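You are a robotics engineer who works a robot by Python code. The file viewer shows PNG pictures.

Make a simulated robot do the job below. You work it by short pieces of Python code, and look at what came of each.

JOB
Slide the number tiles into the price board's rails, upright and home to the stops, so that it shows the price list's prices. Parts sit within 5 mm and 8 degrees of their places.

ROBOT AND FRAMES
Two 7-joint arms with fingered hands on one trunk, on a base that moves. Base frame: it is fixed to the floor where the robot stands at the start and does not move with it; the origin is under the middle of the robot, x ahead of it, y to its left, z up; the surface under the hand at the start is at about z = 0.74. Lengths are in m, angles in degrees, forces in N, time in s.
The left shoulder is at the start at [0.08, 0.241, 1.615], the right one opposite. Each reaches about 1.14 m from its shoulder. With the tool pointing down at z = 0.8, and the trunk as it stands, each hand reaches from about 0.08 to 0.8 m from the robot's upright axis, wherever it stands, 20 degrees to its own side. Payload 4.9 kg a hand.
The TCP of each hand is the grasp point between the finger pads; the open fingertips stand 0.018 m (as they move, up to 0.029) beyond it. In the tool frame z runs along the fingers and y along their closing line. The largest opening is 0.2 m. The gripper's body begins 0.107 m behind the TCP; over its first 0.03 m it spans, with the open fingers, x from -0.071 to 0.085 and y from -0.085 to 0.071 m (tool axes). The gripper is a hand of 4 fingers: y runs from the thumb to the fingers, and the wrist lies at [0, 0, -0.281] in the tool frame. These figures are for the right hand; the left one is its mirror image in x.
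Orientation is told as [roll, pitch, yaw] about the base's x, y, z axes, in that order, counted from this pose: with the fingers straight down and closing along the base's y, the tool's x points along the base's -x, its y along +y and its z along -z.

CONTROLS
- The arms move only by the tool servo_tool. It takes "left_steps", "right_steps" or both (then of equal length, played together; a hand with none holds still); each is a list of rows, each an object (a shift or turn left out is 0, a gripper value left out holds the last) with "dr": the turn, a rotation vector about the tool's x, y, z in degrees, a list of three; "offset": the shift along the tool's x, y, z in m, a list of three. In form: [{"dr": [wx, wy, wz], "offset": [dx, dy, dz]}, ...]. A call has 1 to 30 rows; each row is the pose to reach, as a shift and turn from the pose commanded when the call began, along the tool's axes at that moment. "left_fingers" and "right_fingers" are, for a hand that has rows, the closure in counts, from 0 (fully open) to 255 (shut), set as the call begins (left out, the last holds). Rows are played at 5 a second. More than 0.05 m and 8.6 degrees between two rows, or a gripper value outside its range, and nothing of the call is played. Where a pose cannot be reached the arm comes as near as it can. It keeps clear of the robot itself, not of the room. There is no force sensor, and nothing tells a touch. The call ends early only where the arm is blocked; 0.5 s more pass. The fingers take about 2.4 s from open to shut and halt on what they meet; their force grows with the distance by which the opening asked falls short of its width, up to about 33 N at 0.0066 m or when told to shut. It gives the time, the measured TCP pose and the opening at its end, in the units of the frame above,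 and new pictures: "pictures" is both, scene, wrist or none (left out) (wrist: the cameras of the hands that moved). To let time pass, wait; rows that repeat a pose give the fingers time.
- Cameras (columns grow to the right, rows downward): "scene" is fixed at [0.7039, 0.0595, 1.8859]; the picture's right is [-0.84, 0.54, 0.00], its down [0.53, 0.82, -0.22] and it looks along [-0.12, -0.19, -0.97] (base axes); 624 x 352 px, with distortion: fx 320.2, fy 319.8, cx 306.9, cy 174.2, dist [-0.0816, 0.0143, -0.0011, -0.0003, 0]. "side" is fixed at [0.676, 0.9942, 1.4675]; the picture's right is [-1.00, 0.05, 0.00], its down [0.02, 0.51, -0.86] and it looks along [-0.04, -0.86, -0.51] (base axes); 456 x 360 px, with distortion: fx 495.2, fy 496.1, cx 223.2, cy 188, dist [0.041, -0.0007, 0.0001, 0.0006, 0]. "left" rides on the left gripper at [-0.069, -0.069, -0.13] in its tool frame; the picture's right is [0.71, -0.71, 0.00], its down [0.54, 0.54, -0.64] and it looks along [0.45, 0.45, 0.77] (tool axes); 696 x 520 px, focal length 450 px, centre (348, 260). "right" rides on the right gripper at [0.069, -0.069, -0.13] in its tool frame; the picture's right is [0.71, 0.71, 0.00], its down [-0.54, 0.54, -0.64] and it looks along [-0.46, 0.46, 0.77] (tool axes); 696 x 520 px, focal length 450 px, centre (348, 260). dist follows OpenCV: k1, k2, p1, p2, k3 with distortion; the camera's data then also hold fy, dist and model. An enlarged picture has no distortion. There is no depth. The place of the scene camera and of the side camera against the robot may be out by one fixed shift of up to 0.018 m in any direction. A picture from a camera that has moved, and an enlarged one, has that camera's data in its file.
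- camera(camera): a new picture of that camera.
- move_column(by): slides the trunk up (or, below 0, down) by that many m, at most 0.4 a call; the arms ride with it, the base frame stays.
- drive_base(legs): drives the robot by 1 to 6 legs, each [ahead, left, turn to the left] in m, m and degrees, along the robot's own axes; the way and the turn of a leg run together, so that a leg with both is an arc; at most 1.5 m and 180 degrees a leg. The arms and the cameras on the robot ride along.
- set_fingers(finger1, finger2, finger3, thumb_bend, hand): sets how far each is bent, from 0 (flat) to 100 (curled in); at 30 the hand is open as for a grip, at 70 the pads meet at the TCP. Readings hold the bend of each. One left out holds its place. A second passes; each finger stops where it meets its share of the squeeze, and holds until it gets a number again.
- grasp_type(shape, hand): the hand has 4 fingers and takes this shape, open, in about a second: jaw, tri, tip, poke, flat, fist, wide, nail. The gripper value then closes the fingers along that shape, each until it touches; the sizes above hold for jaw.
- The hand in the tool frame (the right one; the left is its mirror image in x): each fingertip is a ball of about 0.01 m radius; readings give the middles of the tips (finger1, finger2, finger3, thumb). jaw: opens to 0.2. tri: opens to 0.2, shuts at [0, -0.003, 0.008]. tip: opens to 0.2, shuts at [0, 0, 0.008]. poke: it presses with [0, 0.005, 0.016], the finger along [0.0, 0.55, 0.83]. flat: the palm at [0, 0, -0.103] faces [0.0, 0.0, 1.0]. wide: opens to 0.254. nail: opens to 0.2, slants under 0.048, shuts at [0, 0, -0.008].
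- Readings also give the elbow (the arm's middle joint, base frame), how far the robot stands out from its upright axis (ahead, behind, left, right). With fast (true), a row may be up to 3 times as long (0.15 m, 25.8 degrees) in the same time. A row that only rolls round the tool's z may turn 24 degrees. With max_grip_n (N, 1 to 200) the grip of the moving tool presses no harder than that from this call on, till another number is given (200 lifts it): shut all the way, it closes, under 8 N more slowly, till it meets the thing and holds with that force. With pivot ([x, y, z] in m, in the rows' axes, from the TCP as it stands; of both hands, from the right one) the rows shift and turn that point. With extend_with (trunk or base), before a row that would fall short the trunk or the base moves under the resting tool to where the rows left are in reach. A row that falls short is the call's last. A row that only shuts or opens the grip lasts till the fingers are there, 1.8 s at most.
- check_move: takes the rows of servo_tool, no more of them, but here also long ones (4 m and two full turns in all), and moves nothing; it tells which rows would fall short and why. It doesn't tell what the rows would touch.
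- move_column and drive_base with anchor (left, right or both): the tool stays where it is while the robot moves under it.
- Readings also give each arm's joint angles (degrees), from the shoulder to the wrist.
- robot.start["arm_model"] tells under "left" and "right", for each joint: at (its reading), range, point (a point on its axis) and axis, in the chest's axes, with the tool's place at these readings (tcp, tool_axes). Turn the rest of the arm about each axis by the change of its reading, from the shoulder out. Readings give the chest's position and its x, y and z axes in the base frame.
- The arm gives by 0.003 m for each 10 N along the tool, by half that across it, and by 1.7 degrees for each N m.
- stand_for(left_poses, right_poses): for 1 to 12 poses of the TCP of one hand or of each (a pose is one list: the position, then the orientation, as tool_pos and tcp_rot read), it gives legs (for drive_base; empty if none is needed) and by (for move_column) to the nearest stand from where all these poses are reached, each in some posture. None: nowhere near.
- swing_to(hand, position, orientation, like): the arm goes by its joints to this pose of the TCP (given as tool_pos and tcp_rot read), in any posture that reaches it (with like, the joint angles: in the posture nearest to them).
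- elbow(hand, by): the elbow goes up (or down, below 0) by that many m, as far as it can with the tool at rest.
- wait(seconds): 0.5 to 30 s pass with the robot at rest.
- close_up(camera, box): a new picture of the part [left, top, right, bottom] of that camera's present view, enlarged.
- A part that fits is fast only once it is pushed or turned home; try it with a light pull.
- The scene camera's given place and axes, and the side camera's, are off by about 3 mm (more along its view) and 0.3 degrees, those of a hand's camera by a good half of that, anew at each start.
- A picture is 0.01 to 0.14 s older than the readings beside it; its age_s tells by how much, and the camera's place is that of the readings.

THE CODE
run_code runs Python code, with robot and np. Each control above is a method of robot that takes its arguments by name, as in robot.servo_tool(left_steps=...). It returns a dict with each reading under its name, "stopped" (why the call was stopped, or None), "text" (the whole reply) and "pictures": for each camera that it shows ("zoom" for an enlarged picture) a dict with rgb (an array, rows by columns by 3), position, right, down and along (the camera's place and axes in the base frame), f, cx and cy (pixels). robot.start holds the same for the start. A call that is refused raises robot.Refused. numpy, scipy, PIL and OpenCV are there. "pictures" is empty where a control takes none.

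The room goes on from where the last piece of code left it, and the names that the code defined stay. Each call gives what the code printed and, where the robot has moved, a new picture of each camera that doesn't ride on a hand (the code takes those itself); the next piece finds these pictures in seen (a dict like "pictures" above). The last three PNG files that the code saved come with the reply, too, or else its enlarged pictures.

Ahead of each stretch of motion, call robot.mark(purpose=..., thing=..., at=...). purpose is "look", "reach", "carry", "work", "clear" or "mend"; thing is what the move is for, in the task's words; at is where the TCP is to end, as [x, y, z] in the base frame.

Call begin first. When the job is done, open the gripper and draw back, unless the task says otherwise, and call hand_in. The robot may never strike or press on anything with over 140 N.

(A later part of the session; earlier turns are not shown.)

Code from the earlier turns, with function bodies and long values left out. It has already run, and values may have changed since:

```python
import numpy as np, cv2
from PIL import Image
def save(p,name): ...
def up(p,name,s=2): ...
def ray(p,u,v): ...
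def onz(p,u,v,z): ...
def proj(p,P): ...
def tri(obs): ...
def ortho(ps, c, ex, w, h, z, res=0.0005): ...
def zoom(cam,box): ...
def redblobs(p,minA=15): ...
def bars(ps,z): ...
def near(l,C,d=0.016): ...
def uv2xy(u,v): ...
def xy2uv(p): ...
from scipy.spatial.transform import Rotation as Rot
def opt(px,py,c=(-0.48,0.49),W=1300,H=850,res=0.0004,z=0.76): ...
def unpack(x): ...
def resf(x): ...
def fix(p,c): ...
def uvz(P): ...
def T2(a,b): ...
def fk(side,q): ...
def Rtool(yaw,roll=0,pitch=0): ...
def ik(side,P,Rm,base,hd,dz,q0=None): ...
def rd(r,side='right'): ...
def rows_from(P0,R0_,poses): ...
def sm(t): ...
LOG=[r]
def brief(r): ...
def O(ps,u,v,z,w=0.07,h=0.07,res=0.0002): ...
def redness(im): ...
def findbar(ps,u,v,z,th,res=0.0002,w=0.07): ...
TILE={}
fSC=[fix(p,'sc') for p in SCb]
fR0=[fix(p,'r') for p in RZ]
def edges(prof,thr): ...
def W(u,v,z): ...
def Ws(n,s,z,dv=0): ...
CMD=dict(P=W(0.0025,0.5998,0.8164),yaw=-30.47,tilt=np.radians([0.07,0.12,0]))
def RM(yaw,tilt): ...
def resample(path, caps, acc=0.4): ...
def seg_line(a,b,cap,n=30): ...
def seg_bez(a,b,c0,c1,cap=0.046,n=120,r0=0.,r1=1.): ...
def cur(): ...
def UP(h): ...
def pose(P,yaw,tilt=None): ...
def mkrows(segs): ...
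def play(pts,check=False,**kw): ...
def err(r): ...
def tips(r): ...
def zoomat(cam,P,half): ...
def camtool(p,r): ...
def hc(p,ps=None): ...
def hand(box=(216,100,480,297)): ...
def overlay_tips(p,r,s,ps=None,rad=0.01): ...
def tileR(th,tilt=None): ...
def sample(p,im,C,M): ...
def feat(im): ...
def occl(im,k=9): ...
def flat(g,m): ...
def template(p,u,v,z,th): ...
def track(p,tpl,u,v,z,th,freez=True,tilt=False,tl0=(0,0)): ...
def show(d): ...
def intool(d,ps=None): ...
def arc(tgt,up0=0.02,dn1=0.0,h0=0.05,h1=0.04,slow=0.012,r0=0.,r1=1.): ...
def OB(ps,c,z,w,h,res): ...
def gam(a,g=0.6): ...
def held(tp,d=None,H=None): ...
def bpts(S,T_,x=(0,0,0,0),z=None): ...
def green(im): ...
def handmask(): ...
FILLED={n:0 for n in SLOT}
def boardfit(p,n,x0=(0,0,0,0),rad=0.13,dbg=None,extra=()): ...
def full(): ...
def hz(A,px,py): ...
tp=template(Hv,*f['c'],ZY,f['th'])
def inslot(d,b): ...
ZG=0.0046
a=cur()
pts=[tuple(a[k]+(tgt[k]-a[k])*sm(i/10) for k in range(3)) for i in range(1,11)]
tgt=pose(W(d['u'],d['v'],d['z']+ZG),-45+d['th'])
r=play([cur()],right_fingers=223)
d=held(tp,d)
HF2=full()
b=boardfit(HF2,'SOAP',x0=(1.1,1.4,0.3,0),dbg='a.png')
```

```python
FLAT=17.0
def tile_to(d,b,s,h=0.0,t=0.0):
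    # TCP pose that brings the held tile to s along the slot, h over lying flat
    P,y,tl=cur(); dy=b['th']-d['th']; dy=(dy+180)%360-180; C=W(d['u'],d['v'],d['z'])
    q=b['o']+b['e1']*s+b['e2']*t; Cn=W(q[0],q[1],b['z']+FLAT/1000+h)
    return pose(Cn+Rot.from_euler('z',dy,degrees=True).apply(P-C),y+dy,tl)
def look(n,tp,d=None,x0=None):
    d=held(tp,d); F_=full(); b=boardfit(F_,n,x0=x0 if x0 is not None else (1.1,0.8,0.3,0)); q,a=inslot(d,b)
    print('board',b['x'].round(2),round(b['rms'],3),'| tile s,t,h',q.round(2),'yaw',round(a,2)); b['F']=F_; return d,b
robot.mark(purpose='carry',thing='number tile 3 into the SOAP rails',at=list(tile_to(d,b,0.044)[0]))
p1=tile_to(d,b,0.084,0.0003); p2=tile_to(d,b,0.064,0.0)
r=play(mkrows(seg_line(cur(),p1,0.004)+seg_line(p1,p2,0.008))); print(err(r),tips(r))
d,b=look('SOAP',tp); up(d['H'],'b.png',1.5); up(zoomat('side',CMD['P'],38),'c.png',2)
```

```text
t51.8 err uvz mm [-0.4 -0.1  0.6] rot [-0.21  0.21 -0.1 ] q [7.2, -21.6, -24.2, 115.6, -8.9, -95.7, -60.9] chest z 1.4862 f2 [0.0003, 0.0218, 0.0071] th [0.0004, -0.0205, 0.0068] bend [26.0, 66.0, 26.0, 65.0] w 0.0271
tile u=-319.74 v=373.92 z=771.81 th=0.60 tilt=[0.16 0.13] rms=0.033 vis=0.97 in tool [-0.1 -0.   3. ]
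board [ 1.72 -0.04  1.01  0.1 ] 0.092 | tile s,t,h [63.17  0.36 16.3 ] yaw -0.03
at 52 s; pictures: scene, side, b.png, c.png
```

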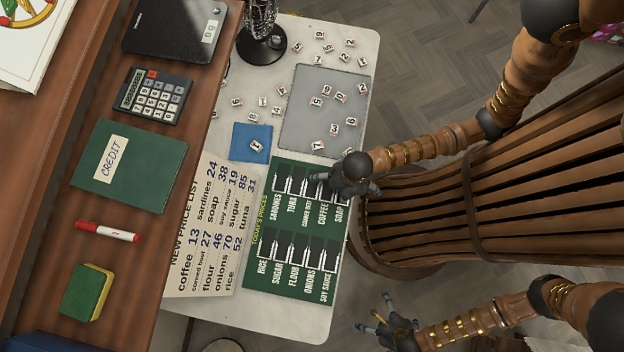

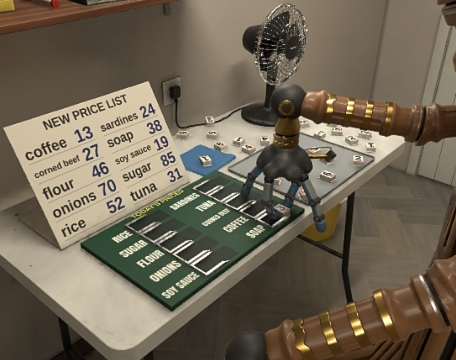

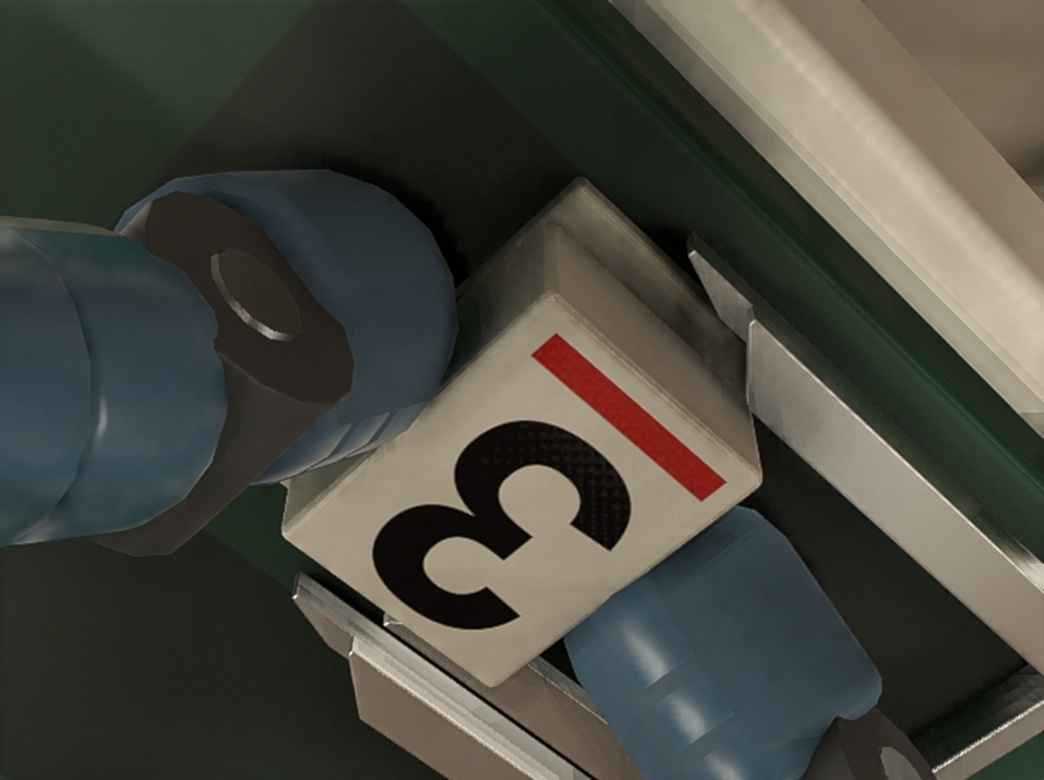

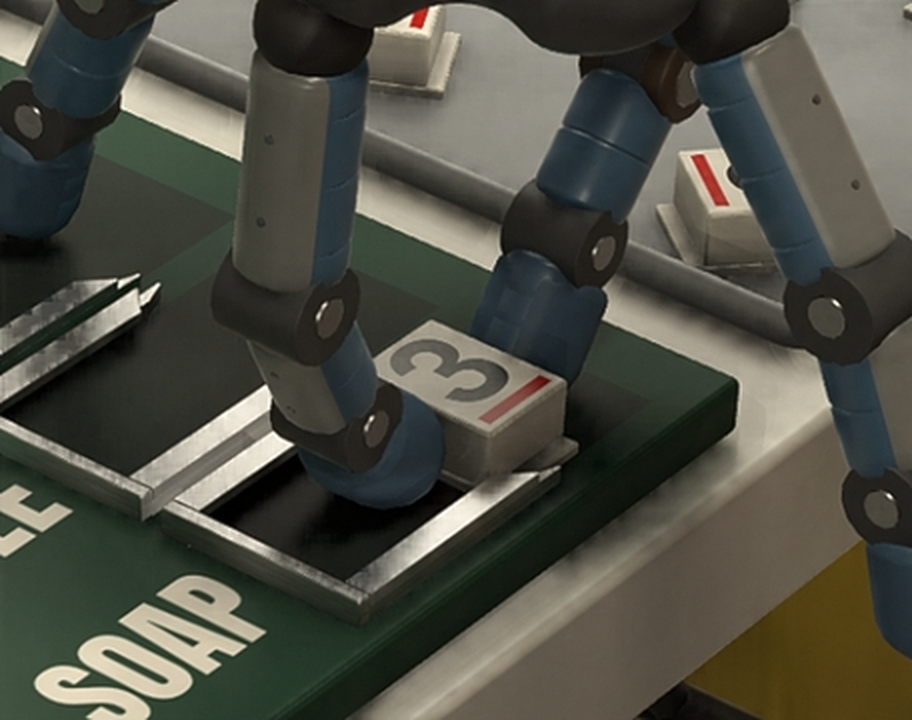

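```python
for x in LOG[-4:]: print(x['time'],x['right_fingertips'],x['right_bend'])
up(zoomat('side',CMD['P']+UP(0.03),75),'c.png',2.5); up(b['F'],'a.png',1.5)
```

```text
47.7 [[0.1453, 0.0003, -0.0129], [-0.001, 0.0278, 0.0083], [-0.145, -0.0002, -0.0131], [-0.0003, -0.0285, 0.0082]] [0.0, 63.0, 0.0, 63.0]
48.8 [[0.1453, 0.0003, -0.0129], [-0.001, 0.0278, 0.0083], [-0.145, -0.0002, -0.0131], [-0.0003, -0.0285, 0.0082]] [0.0, 63.0, 0.0, 63.0]
50.3 [[0.1296, 0.0, -0.0012], [-0.0002, 0.0209, 0.007], [-0.1283, -0.0002, 0.0001], [0.0004, -0.0205, 0.0068]] [17.0, 66.0, 17.0, 65.0]
51.8 [[0.1155, -0.0006, 0.0061], [0.0003, 0.0218, 0.0071], [-0.1158, -0.0006, 0.0058], [0.0004, -0.0205, 0.0068]] [26.0, 66.0, 26.0, 65.0]
at 52 s; pictures: c.png, a.png
```

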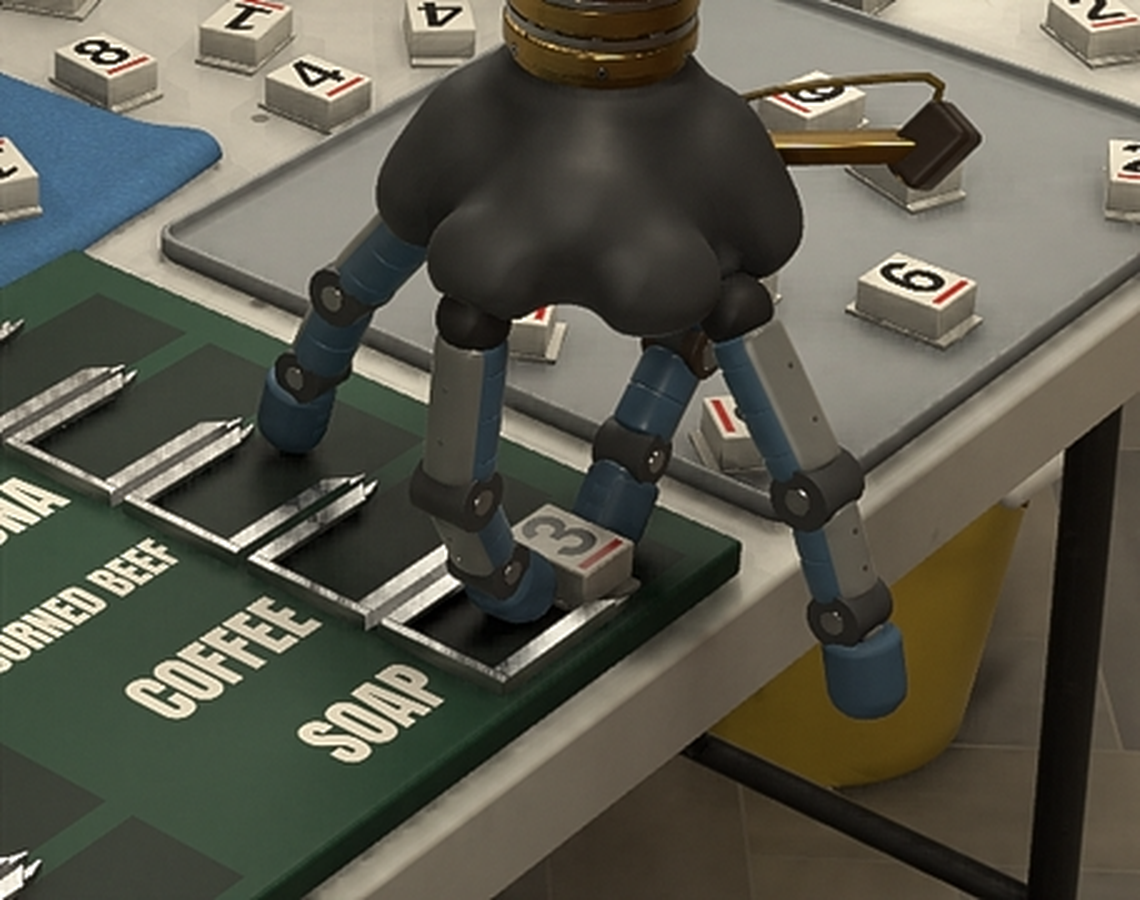

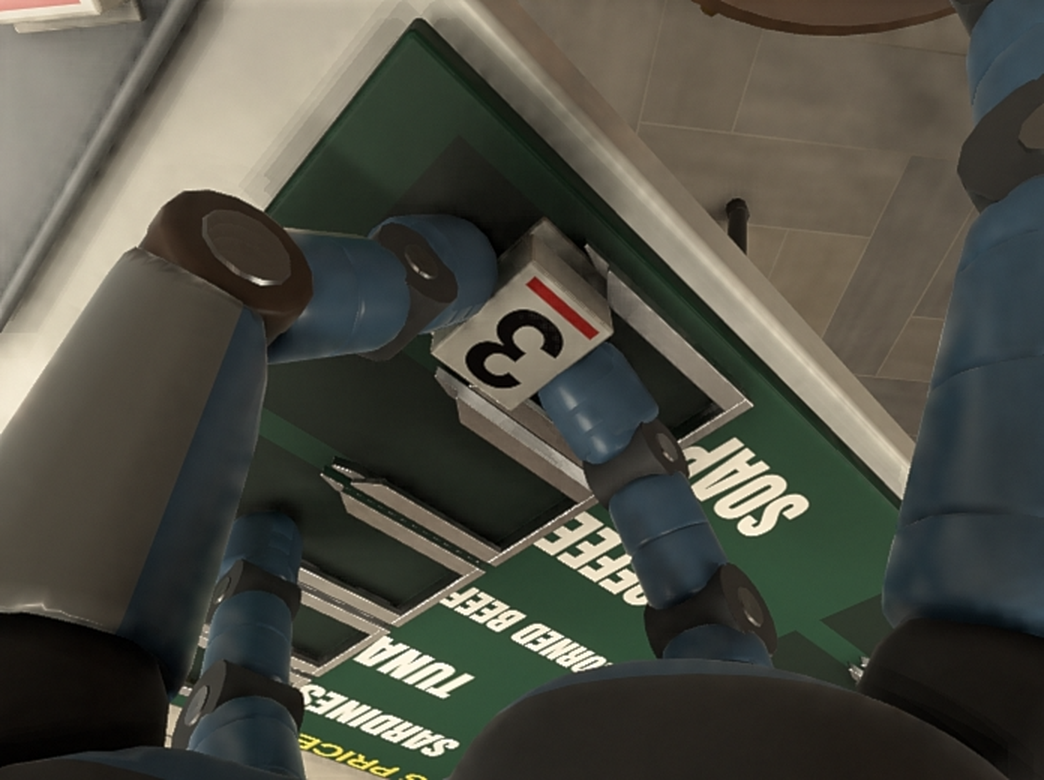

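```python
FLAT=16.7
p2=tile_to(d,b,0.044,0.0)
r=play(mkrows(seg_line(cur(),p2,0.01))); print(err(r),r['right_fingertips'],r['right_bend'])
robot.mark(purpose='clear',thing='number tile 3 in the SOAP rails',at=list(CMD['P']+UP(0.03)))
r=play([cur()],right_fingers=210); print(err(r),r['right_fingertips'],r['right_bend'],r['right_gripper_width'])
d,b=look('SOAP',tp); up(b['F'],'b.png',1.5); up(zoomat('side',CMD['P']+UP(0.03),75),'c.png',2.5)
```

```text
t52.9 err uvz mm [-0.6  0.9 -0. ] rot [-0.07  0.21 -0.13] q [6.8, -20.2, -26.6, 114.4, -9.1, -96.1, -58.1] chest z 1.4855 [[0.1155, -0.0006, 0.0061], [0.0, 0.0206, 0.0073], [-0.1149, 0.0001, 0.0071], [0.0004, -0.0205, 0.0068]] [26.0, 66.0, 26.0, 65.0]
t54.1 err uvz mm [ 0.4 -1.2 -1.3] rot [-0.14  0.28 -0.23] q [6.8, -20.3, -26.5, 114.4, -9.1, -96.1, -58.2] chest z 1.4854 [[0.1155, -0.0006, 0.0061], [0.0006, 0.026, 0.0067], [-0.1149, 0.0001, 0.0071], [0.0004, -0.0253, 0.0083]] [26.0, 64.0, 26.0, 63.0] 0.0341
tile u=-338.95 v=374.40 z=772.57 th=0.85 tilt=[0.17 0.12] rms=0.031 vis=0.97 in tool [-1.1  0.   2.7]
board [1.59 1.09 1.47 0.17] 0.07 | tile s,t,h [44.08 -0.06 16.59] yaw 0.14
at 54 s; pictures: scene, side, b.png, c.png
```

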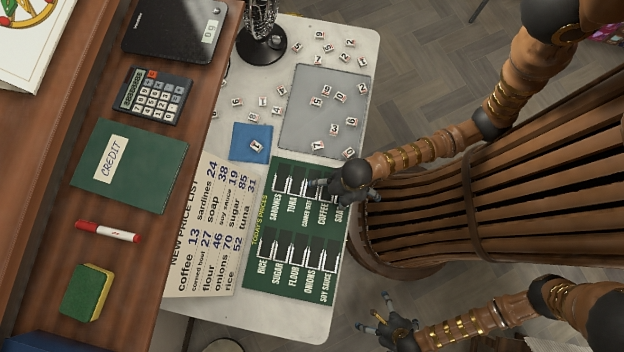

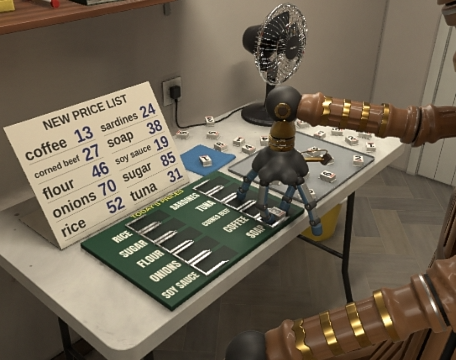

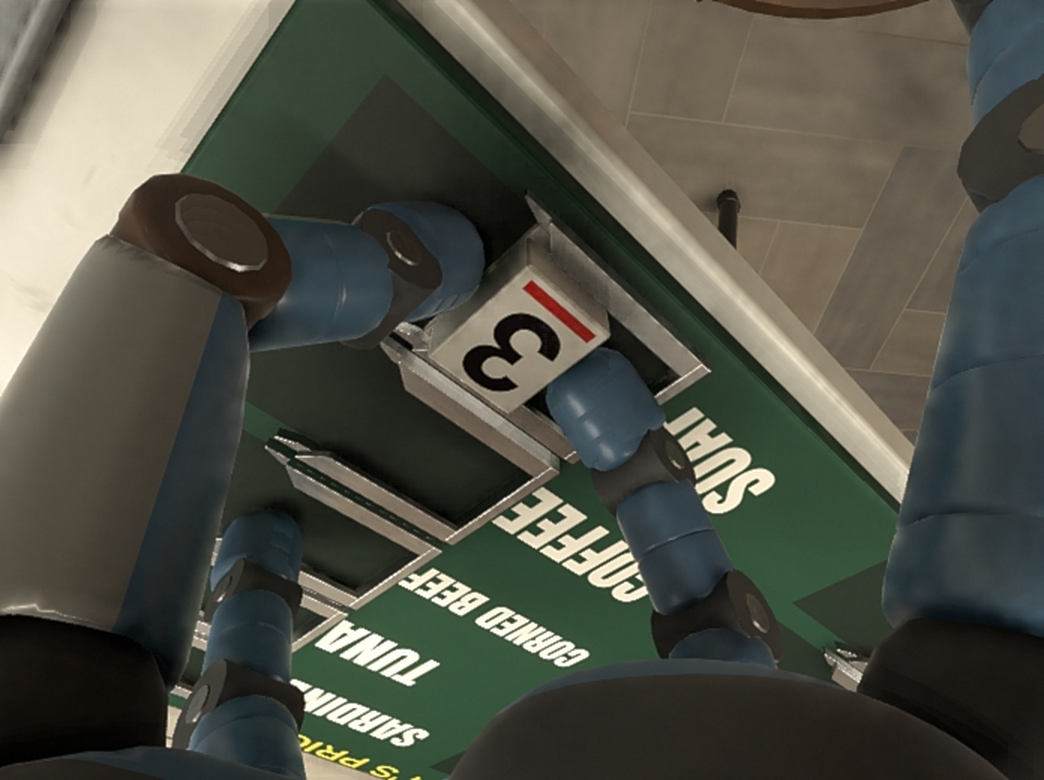

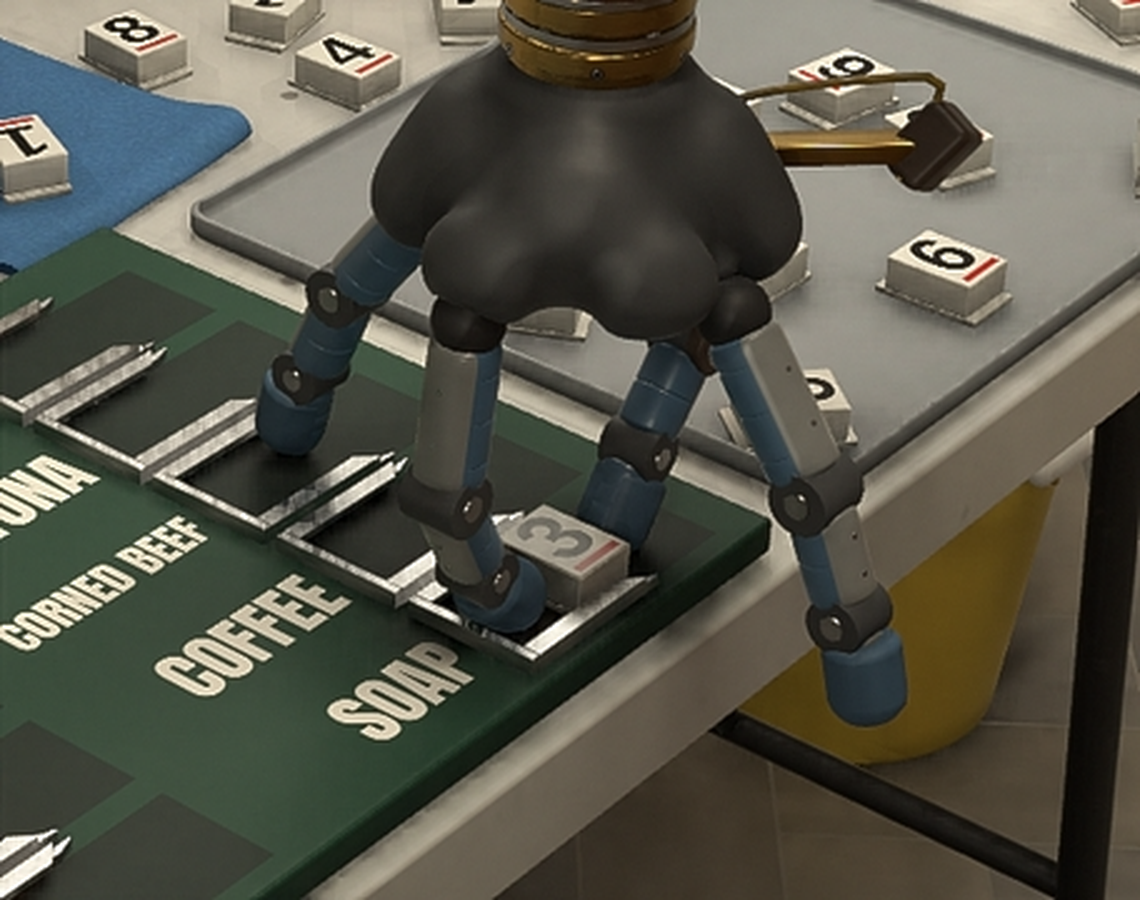

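```python
FILLED['SOAP']=1; TPL={'3':tp}
def hover(n,rev=False,h=0.026,tilt=None,turn=0):
    T=TILE[n]; y=-45+T['th']+(-180 if rev else 0)+turn
    return pose(W(T['u'],T['v'],T['z']+ZG+h),y,tilt)
tgt=hover('8a'); pts=mkrows(arc(tgt,up0=0.022,dn1=0.0,h0=0.04,h1=0.05)); print(len(pts))
robot.mark(purpose='reach',thing='number tile 8 for SOAP',at=list(tgt[0]-UP(0.026)))
r=play(pts,right_fingers=207); print(err(r),r['right_fingertips'],r['right_bend'],r['right_gripper_width'])
up(full(),'a.png',1.5); up(zoomat('side',CMD['P']+UP(0.03),60),'c.png',2.5)
```

```text
14
t57.9 err uvz mm [-1.6  0.7  0.7] rot [ 0.16  0.12 -0.11] q [21.1, 20.9, -11.8, 73.4, 4.3, -93.9, -78.2] chest z 1.485 [[0.1467, 0.0001, -0.0128], [0.0002, 0.0274, 0.0078], [-0.1455, -0.0005, -0.013], [0.0001, -0.029, 0.0078]] [0.0, 63.0, 0.0, 63.0] 0.0366
at 58 s; pictures: scene, side, a.png, c.png
```

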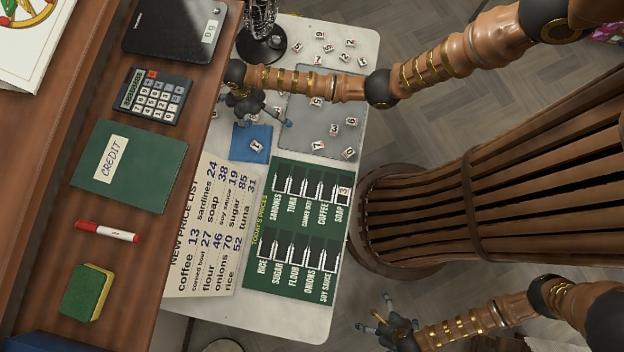

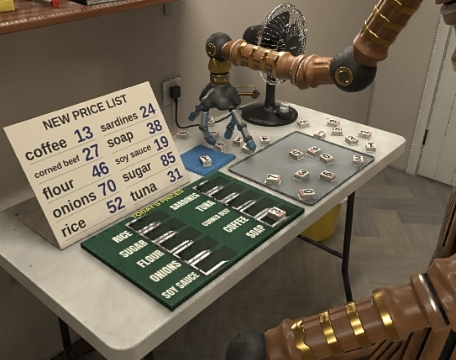

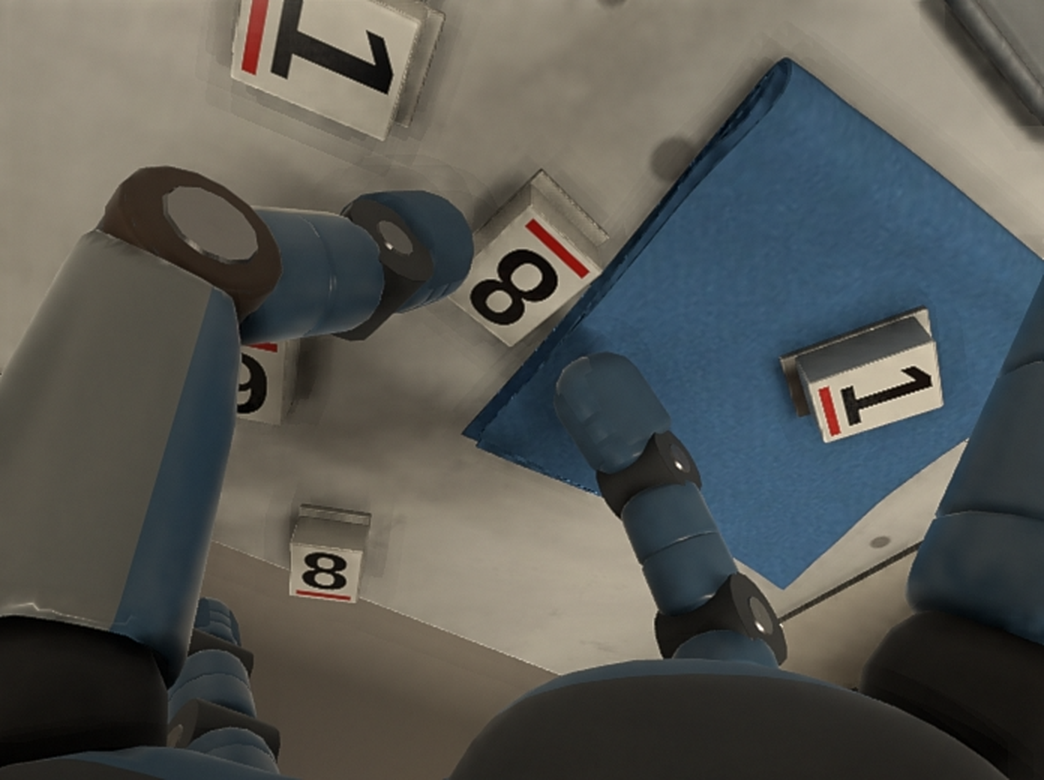

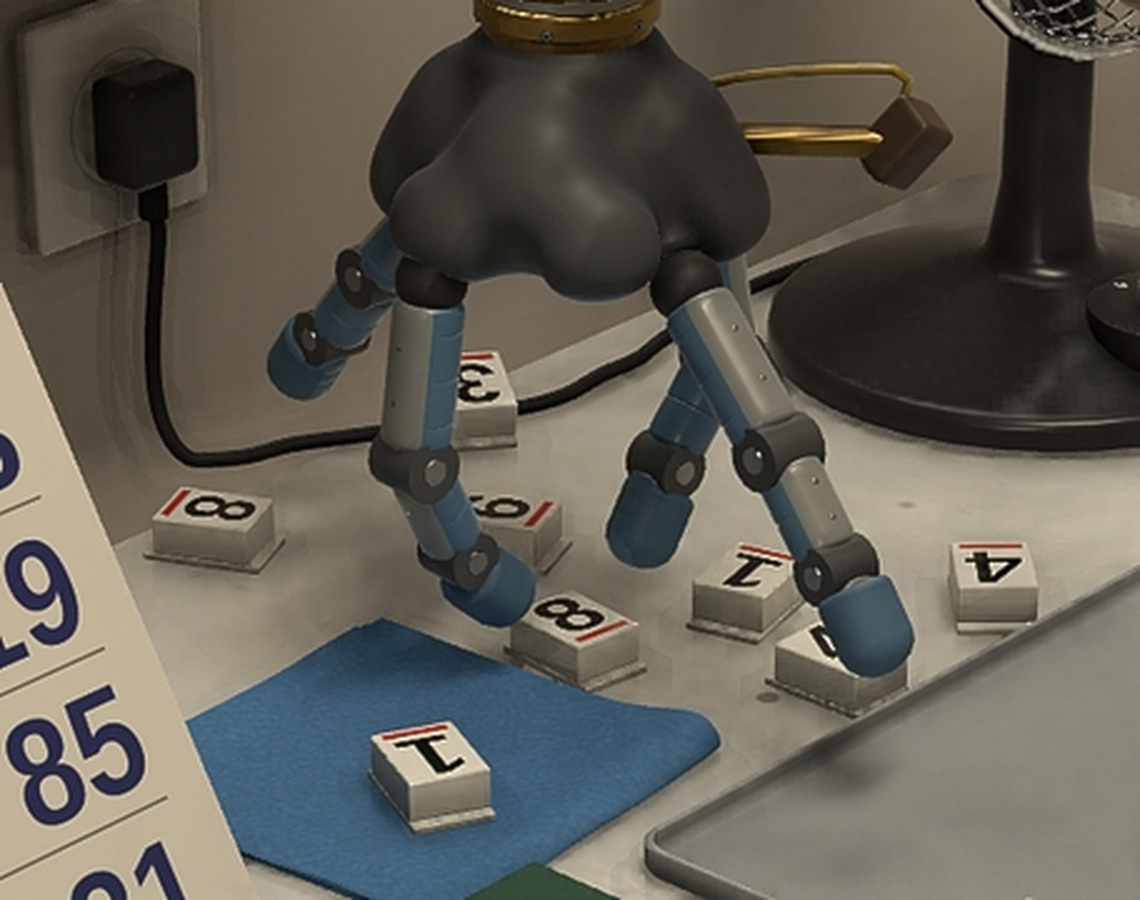

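```python
T=TILE['8a']; H1=hand(); f=findbar(H1,T['u'],T['v'],T['z'],T['th'],res=0.0001); print(f)
def foot(im,c,res,T,zs=''):
    H_,W_=im.shape[:2]; a=np.radians(T['th']); rt=np.array([np.cos(a),np.sin(a)]); upv=np.array([-rt[1],rt[0]])
    px=lambda q:(int((q[0]-c[0])/res+W_/2),int(-(q[1]-c[1])/res+H_/2)); C=np.array([T['u'],T['v']])
    cv2.polylines(im,[np.array([px(C+rt*x+upv*y) for x,y in [(-.014,-.022),(.014,-.022),(.014,.022),(-.014,.022)]])],True,(255,255,0),1)
    for s in(-1,1): cv2.circle(im,px(C+rt*s*0.028),int(0.011/res),(255,0,255),1); cv2.circle(im,px(C+upv*s*0.032),int(0.011/res),(0,255,0),1)
    return im
c=(T['u'],T['v'])
a=np.hstack([foot(gam(O(ps,*c,0.7435,0.12,0.12,0.0002)),c,0.0002,T) for ps in (fSC,fR0)])
Image.fromarray(a).save('a.png')
up(zoom('right',[290,110,470,300]),'b.png',1.5)
```

```text
{'c': array([-0.12916302,  0.75618361]), 'bar': array([-0.13086113,  0.74198479]), 'th': np.float64(-6.819891540251035), 'L': np.float64(0.022012959885917702), 'W': np.float64(0.0029617147894977322), 'hi': np.float64(0.6153790228844491)}
at 58 s; pictures: a.png, b.png
```

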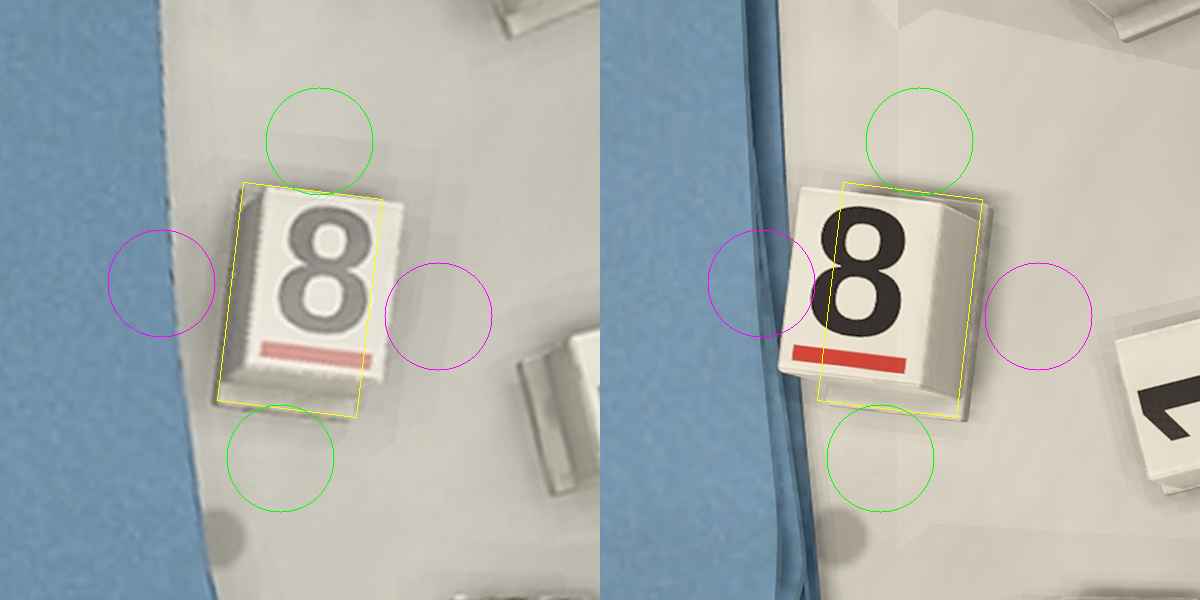

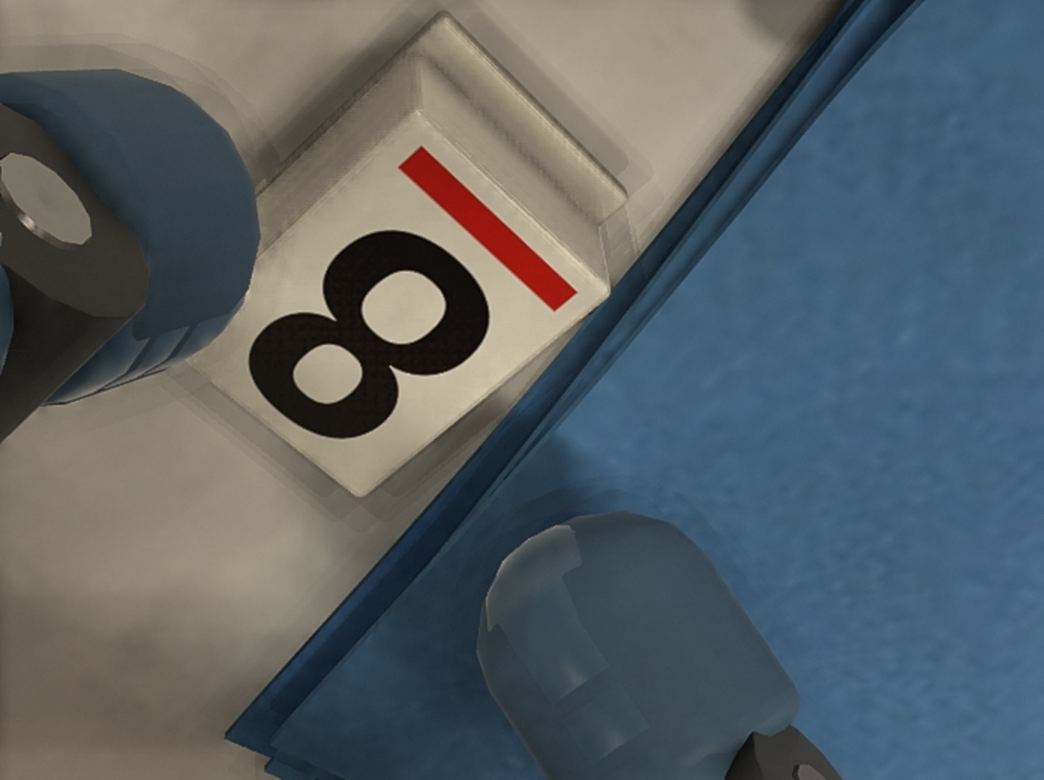

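```python
TPL['8']=template(H1,*f['c'],T['z'],f['th']); TILE['8a'].update(u=f['c'][0],v=f['c'][1],th=f['th'])
ZG=0.004; GOFF=-90   # hand yaw = -45 + tile turn + GOFF
def held(tp,d=None,H=None,quiet=False):
    H=H or hand(); P=CMD['P']+RM(CMD['yaw'],CMD['tilt'])@np.array([0,0,0.003]); uv=xy2uv(P); th=CMD['yaw']+45-GOFF
    if d is None: d=dict(u=uv[0],v=uv[1],z=P[2],th=th,tilt=(0,0))
    d=track(H,tp,d['u'],d['v'],d['z'],d['th'],tilt=True,tl0=d.get('tilt',(0,0))); d['H']=H
    if not quiet: print('tile',show(d),'in tool',(intool(d)*1000).round(1))
    return d
tgt=hover('8a',turn=GOFF,h=0.022)
r=play(mkrows(seg_line(cur(),tgt,0.02)),right_fingers=198); print(err(r),r['right_fingertips'],r['right_gripper_width'])
d=held(TPL['8'],TILE['8a']); up(d['H'],'a.png',1.5); up(zoomat('side',CMD['P']+UP(0.03),60),'c.png',2.5)
```

```text
t61.2 err uvz mm [-0.4  0.9 -0.3] rot [-0.02 -0.14  0.12] q [11.2, 20.4, 2.8, 73.1, -0.8, -93.4, 7.3] chest z 1.485 [[0.1467, 0.0001, -0.0128], [-0.0004, 0.0323, 0.008], [-0.1455, -0.0005, -0.013], [-0.0003, -0.0314, 0.0096]] 0.0435
tile u=-130.36 v=754.52 z=756.05 th=-7.24 tilt=[-0.19 -0.09] rms=0.112 vis=0.96 in tool [ 1.  -1.8 26.3]
at 61 s; pictures: scene, side, a.png, c.png
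```

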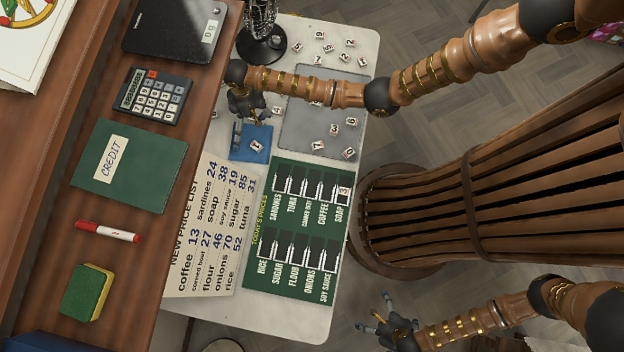

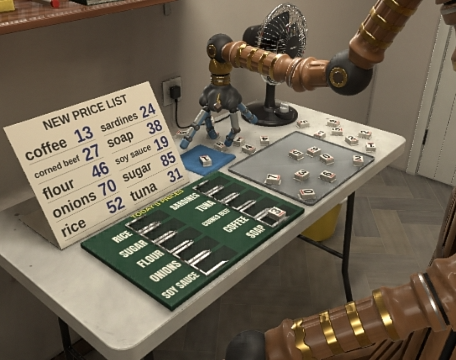

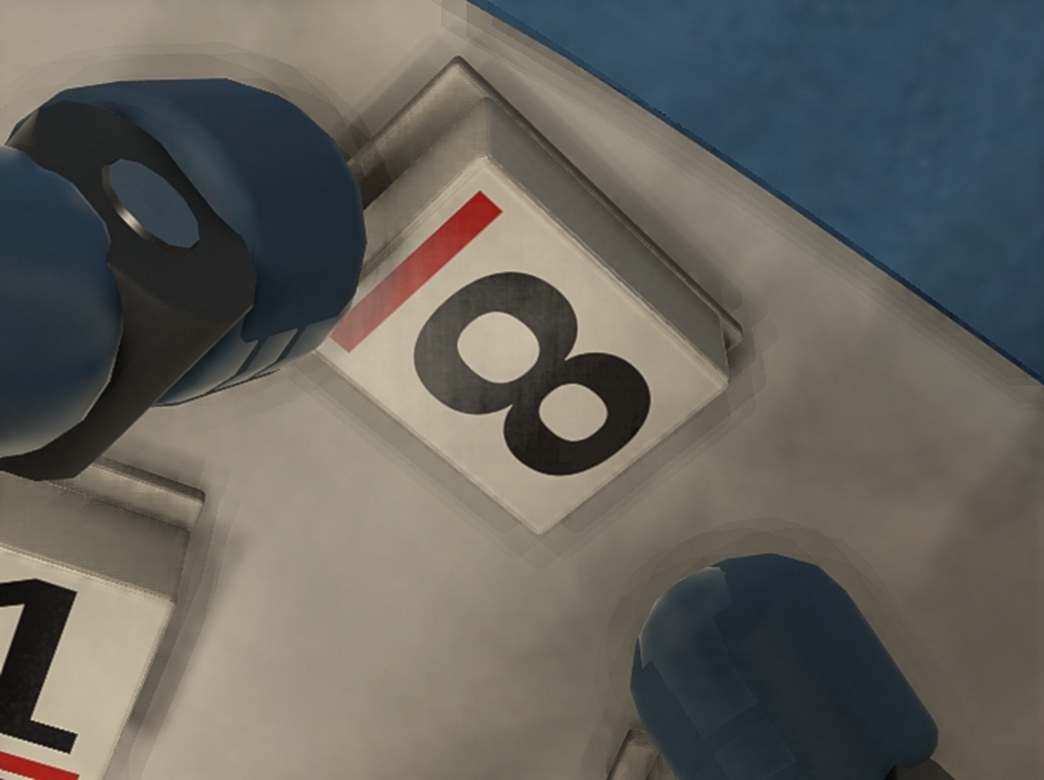

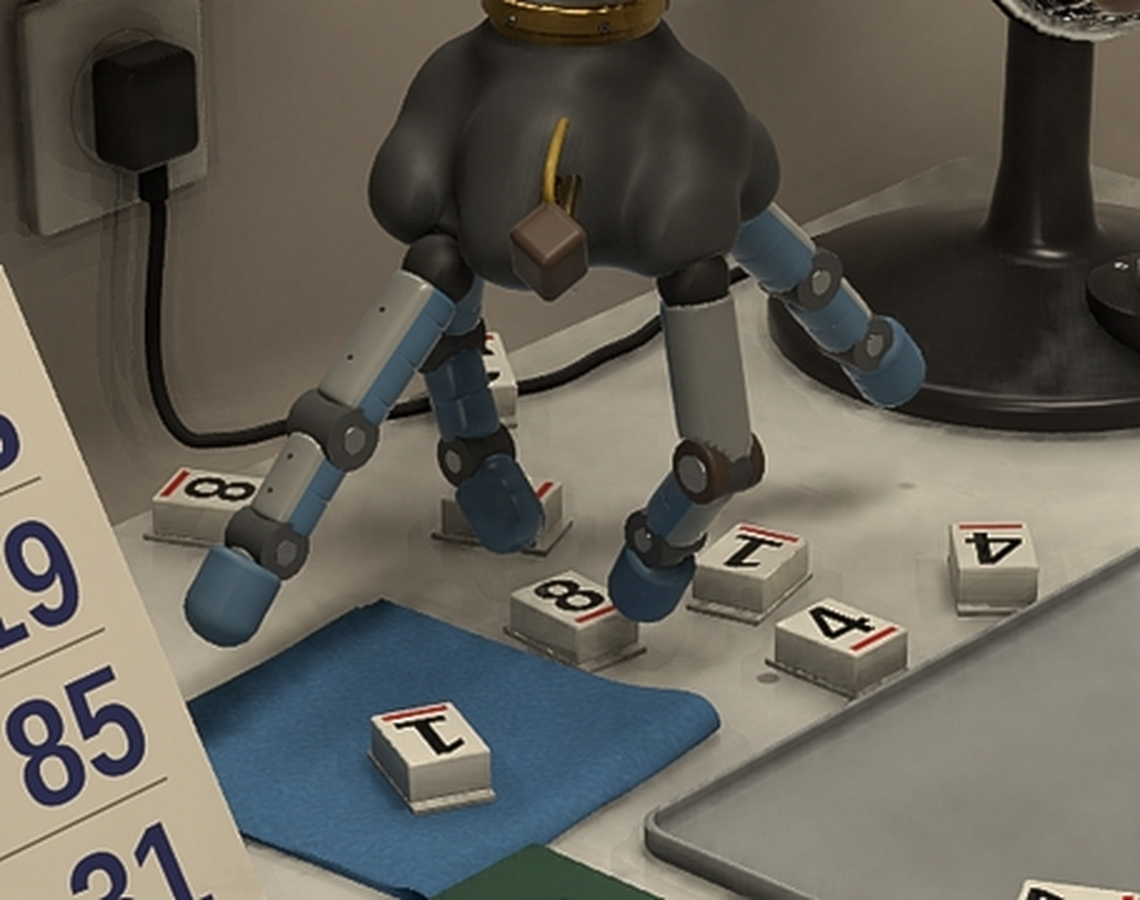

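```python
tgt=pose(W(d['u'],d['v'],d['z']+ZG+0.0003),-45+d['th']+GOFF)
r=play(mkrows(seg_line(cur(),tgt,0.008))); print(err(r),tips(r))
d=held(TPL['8'],d)
r=play([cur()],right_fingers=255); print(err(r),r['right_fingertips'],r['right_gripper_width'])
d=held(TPL['8'],d); up(d['H'],'a.png',1.5); up(zoomat('side',CMD['P']+UP(0.03),60),'c.png',2.5)
```

```text
t62.3 err uvz mm [-0.7  0.9  1.4] rot [ 0.14 -0.02  0.04] q [11.0, 20.6, 2.9, 69.9, -0.8, -90.6, 8.1] chest z 1.4849 f2 [-0.0004, 0.0323, 0.008] th [-0.0003, -0.0314, 0.0096] bend [0.0, 61.0, 0.0, 61.0] w 0.0435
tile u=-129.22 v=754.52 z=755.09 th=-7.05 tilt=[ 0.03 -0.32] rms=0.087 vis=0.96 in tool [-1.1  0.1  5.3]
t63.6 err uvz mm [-0.7  0.7  1.3] rot [ 0.14 -0.02  0.04] q [11.0, 20.5, 2.9, 70.0, -0.8, -90.5, 8.1] chest z 1.4849 [[0.1335, -0.0002, -0.0025], [-0.0017, 0.0253, 0.0068], [-0.1315, -0.0001, -0.0028], [0.0002, -0.0229, 0.0071]] 0.0329
tile u=-129.12 v=754.82 z=757.27 th=-7.53 tilt=[-0.88 -0.26] rms=0.089 vis=0.96 in tool [-1.2  0.5  3.1]
at 64 s; pictures: scene, side, a.png, c.png
```

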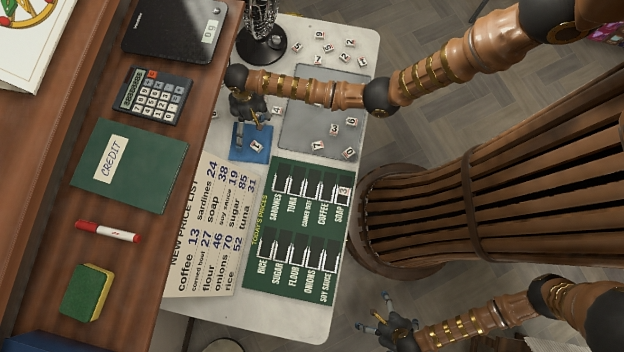

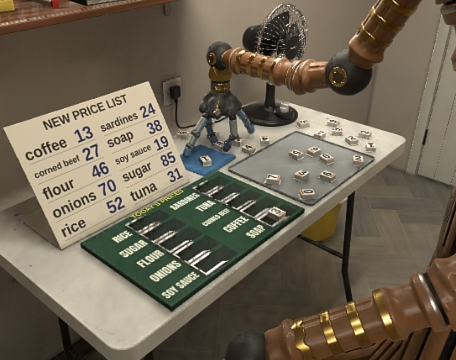

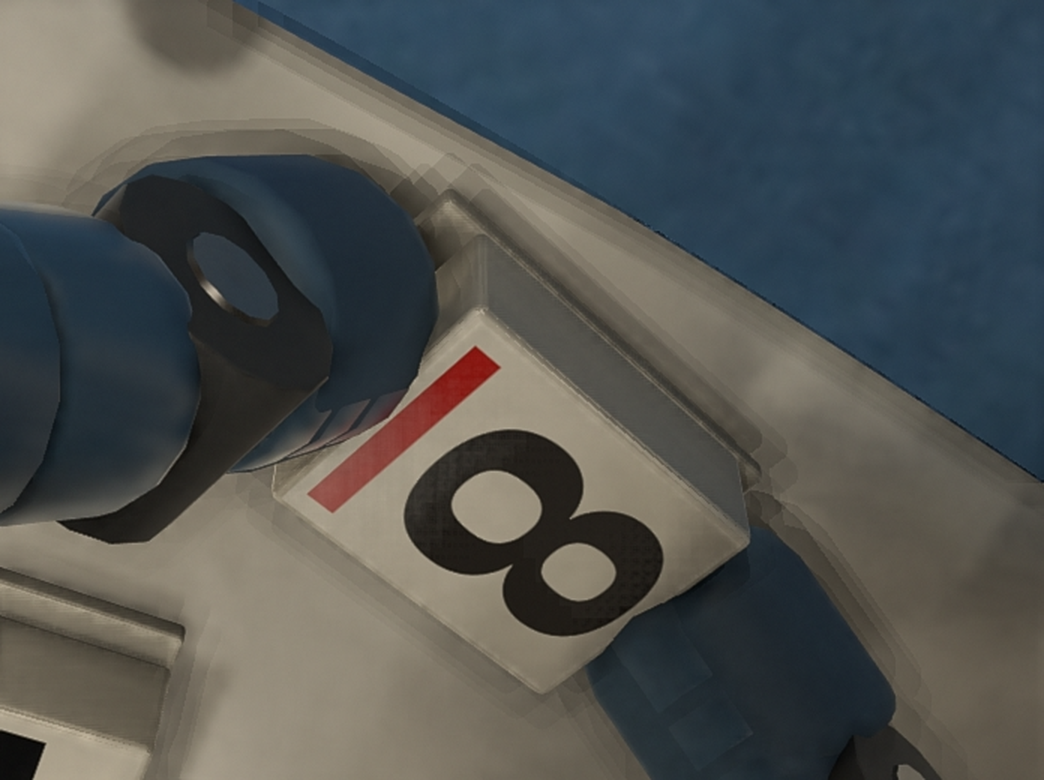

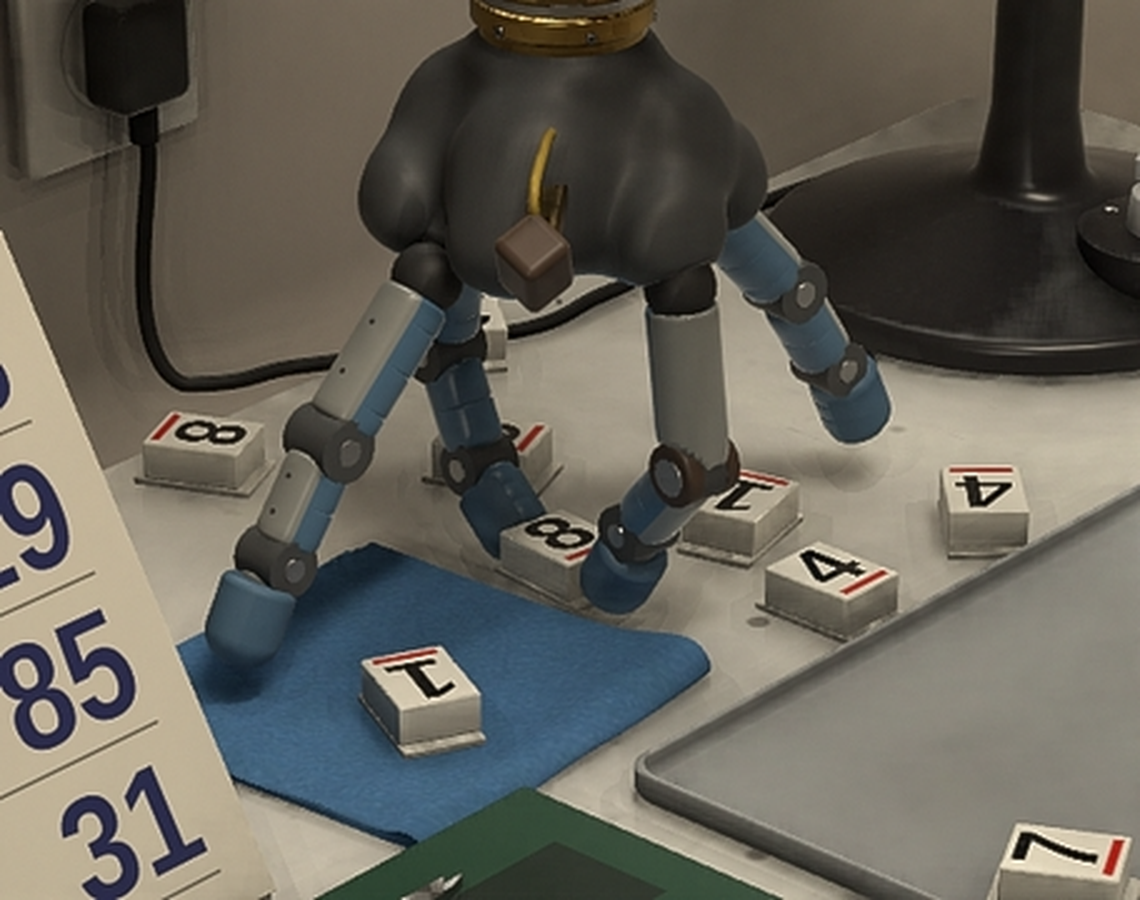

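```python
r=robot.set_fingers(finger1=0,finger3=0,hand='right'); print(err(r),r['right_fingertips'],r['right_gripper_width'],r['right_bend'],r['right_shape'])
d=held(TPL['8'],d); up(d['H'],'a.png',1.5); up(zoomat('side',CMD['P']+UP(0.03),60),'c.png',2.5)
```

```text
t64.6 err uvz mm [-0.7  0.7  1.3] rot [ 0.14 -0.02  0.04] q [11.0, 20.5, 2.9, 70.0, -0.8, -90.5, 8.1] chest z 1.485 [[0.1395, -0.0006, -0.0101], [0.0001, 0.0251, 0.0071], [-0.1399, -0.0007, -0.0109], [0.0002, -0.0229, 0.0071]] 0.128 [2.0, 64.0, 0.0, 63.0] fingers
tile u=-129.25 v=754.88 z=757.26 th=-7.18 tilt=[-1.01 -0.07] rms=0.087 vis=0.96 in tool [-1.1  0.5  3.1]
at 65 s; pictures: scene, side, a.png, c.png
```

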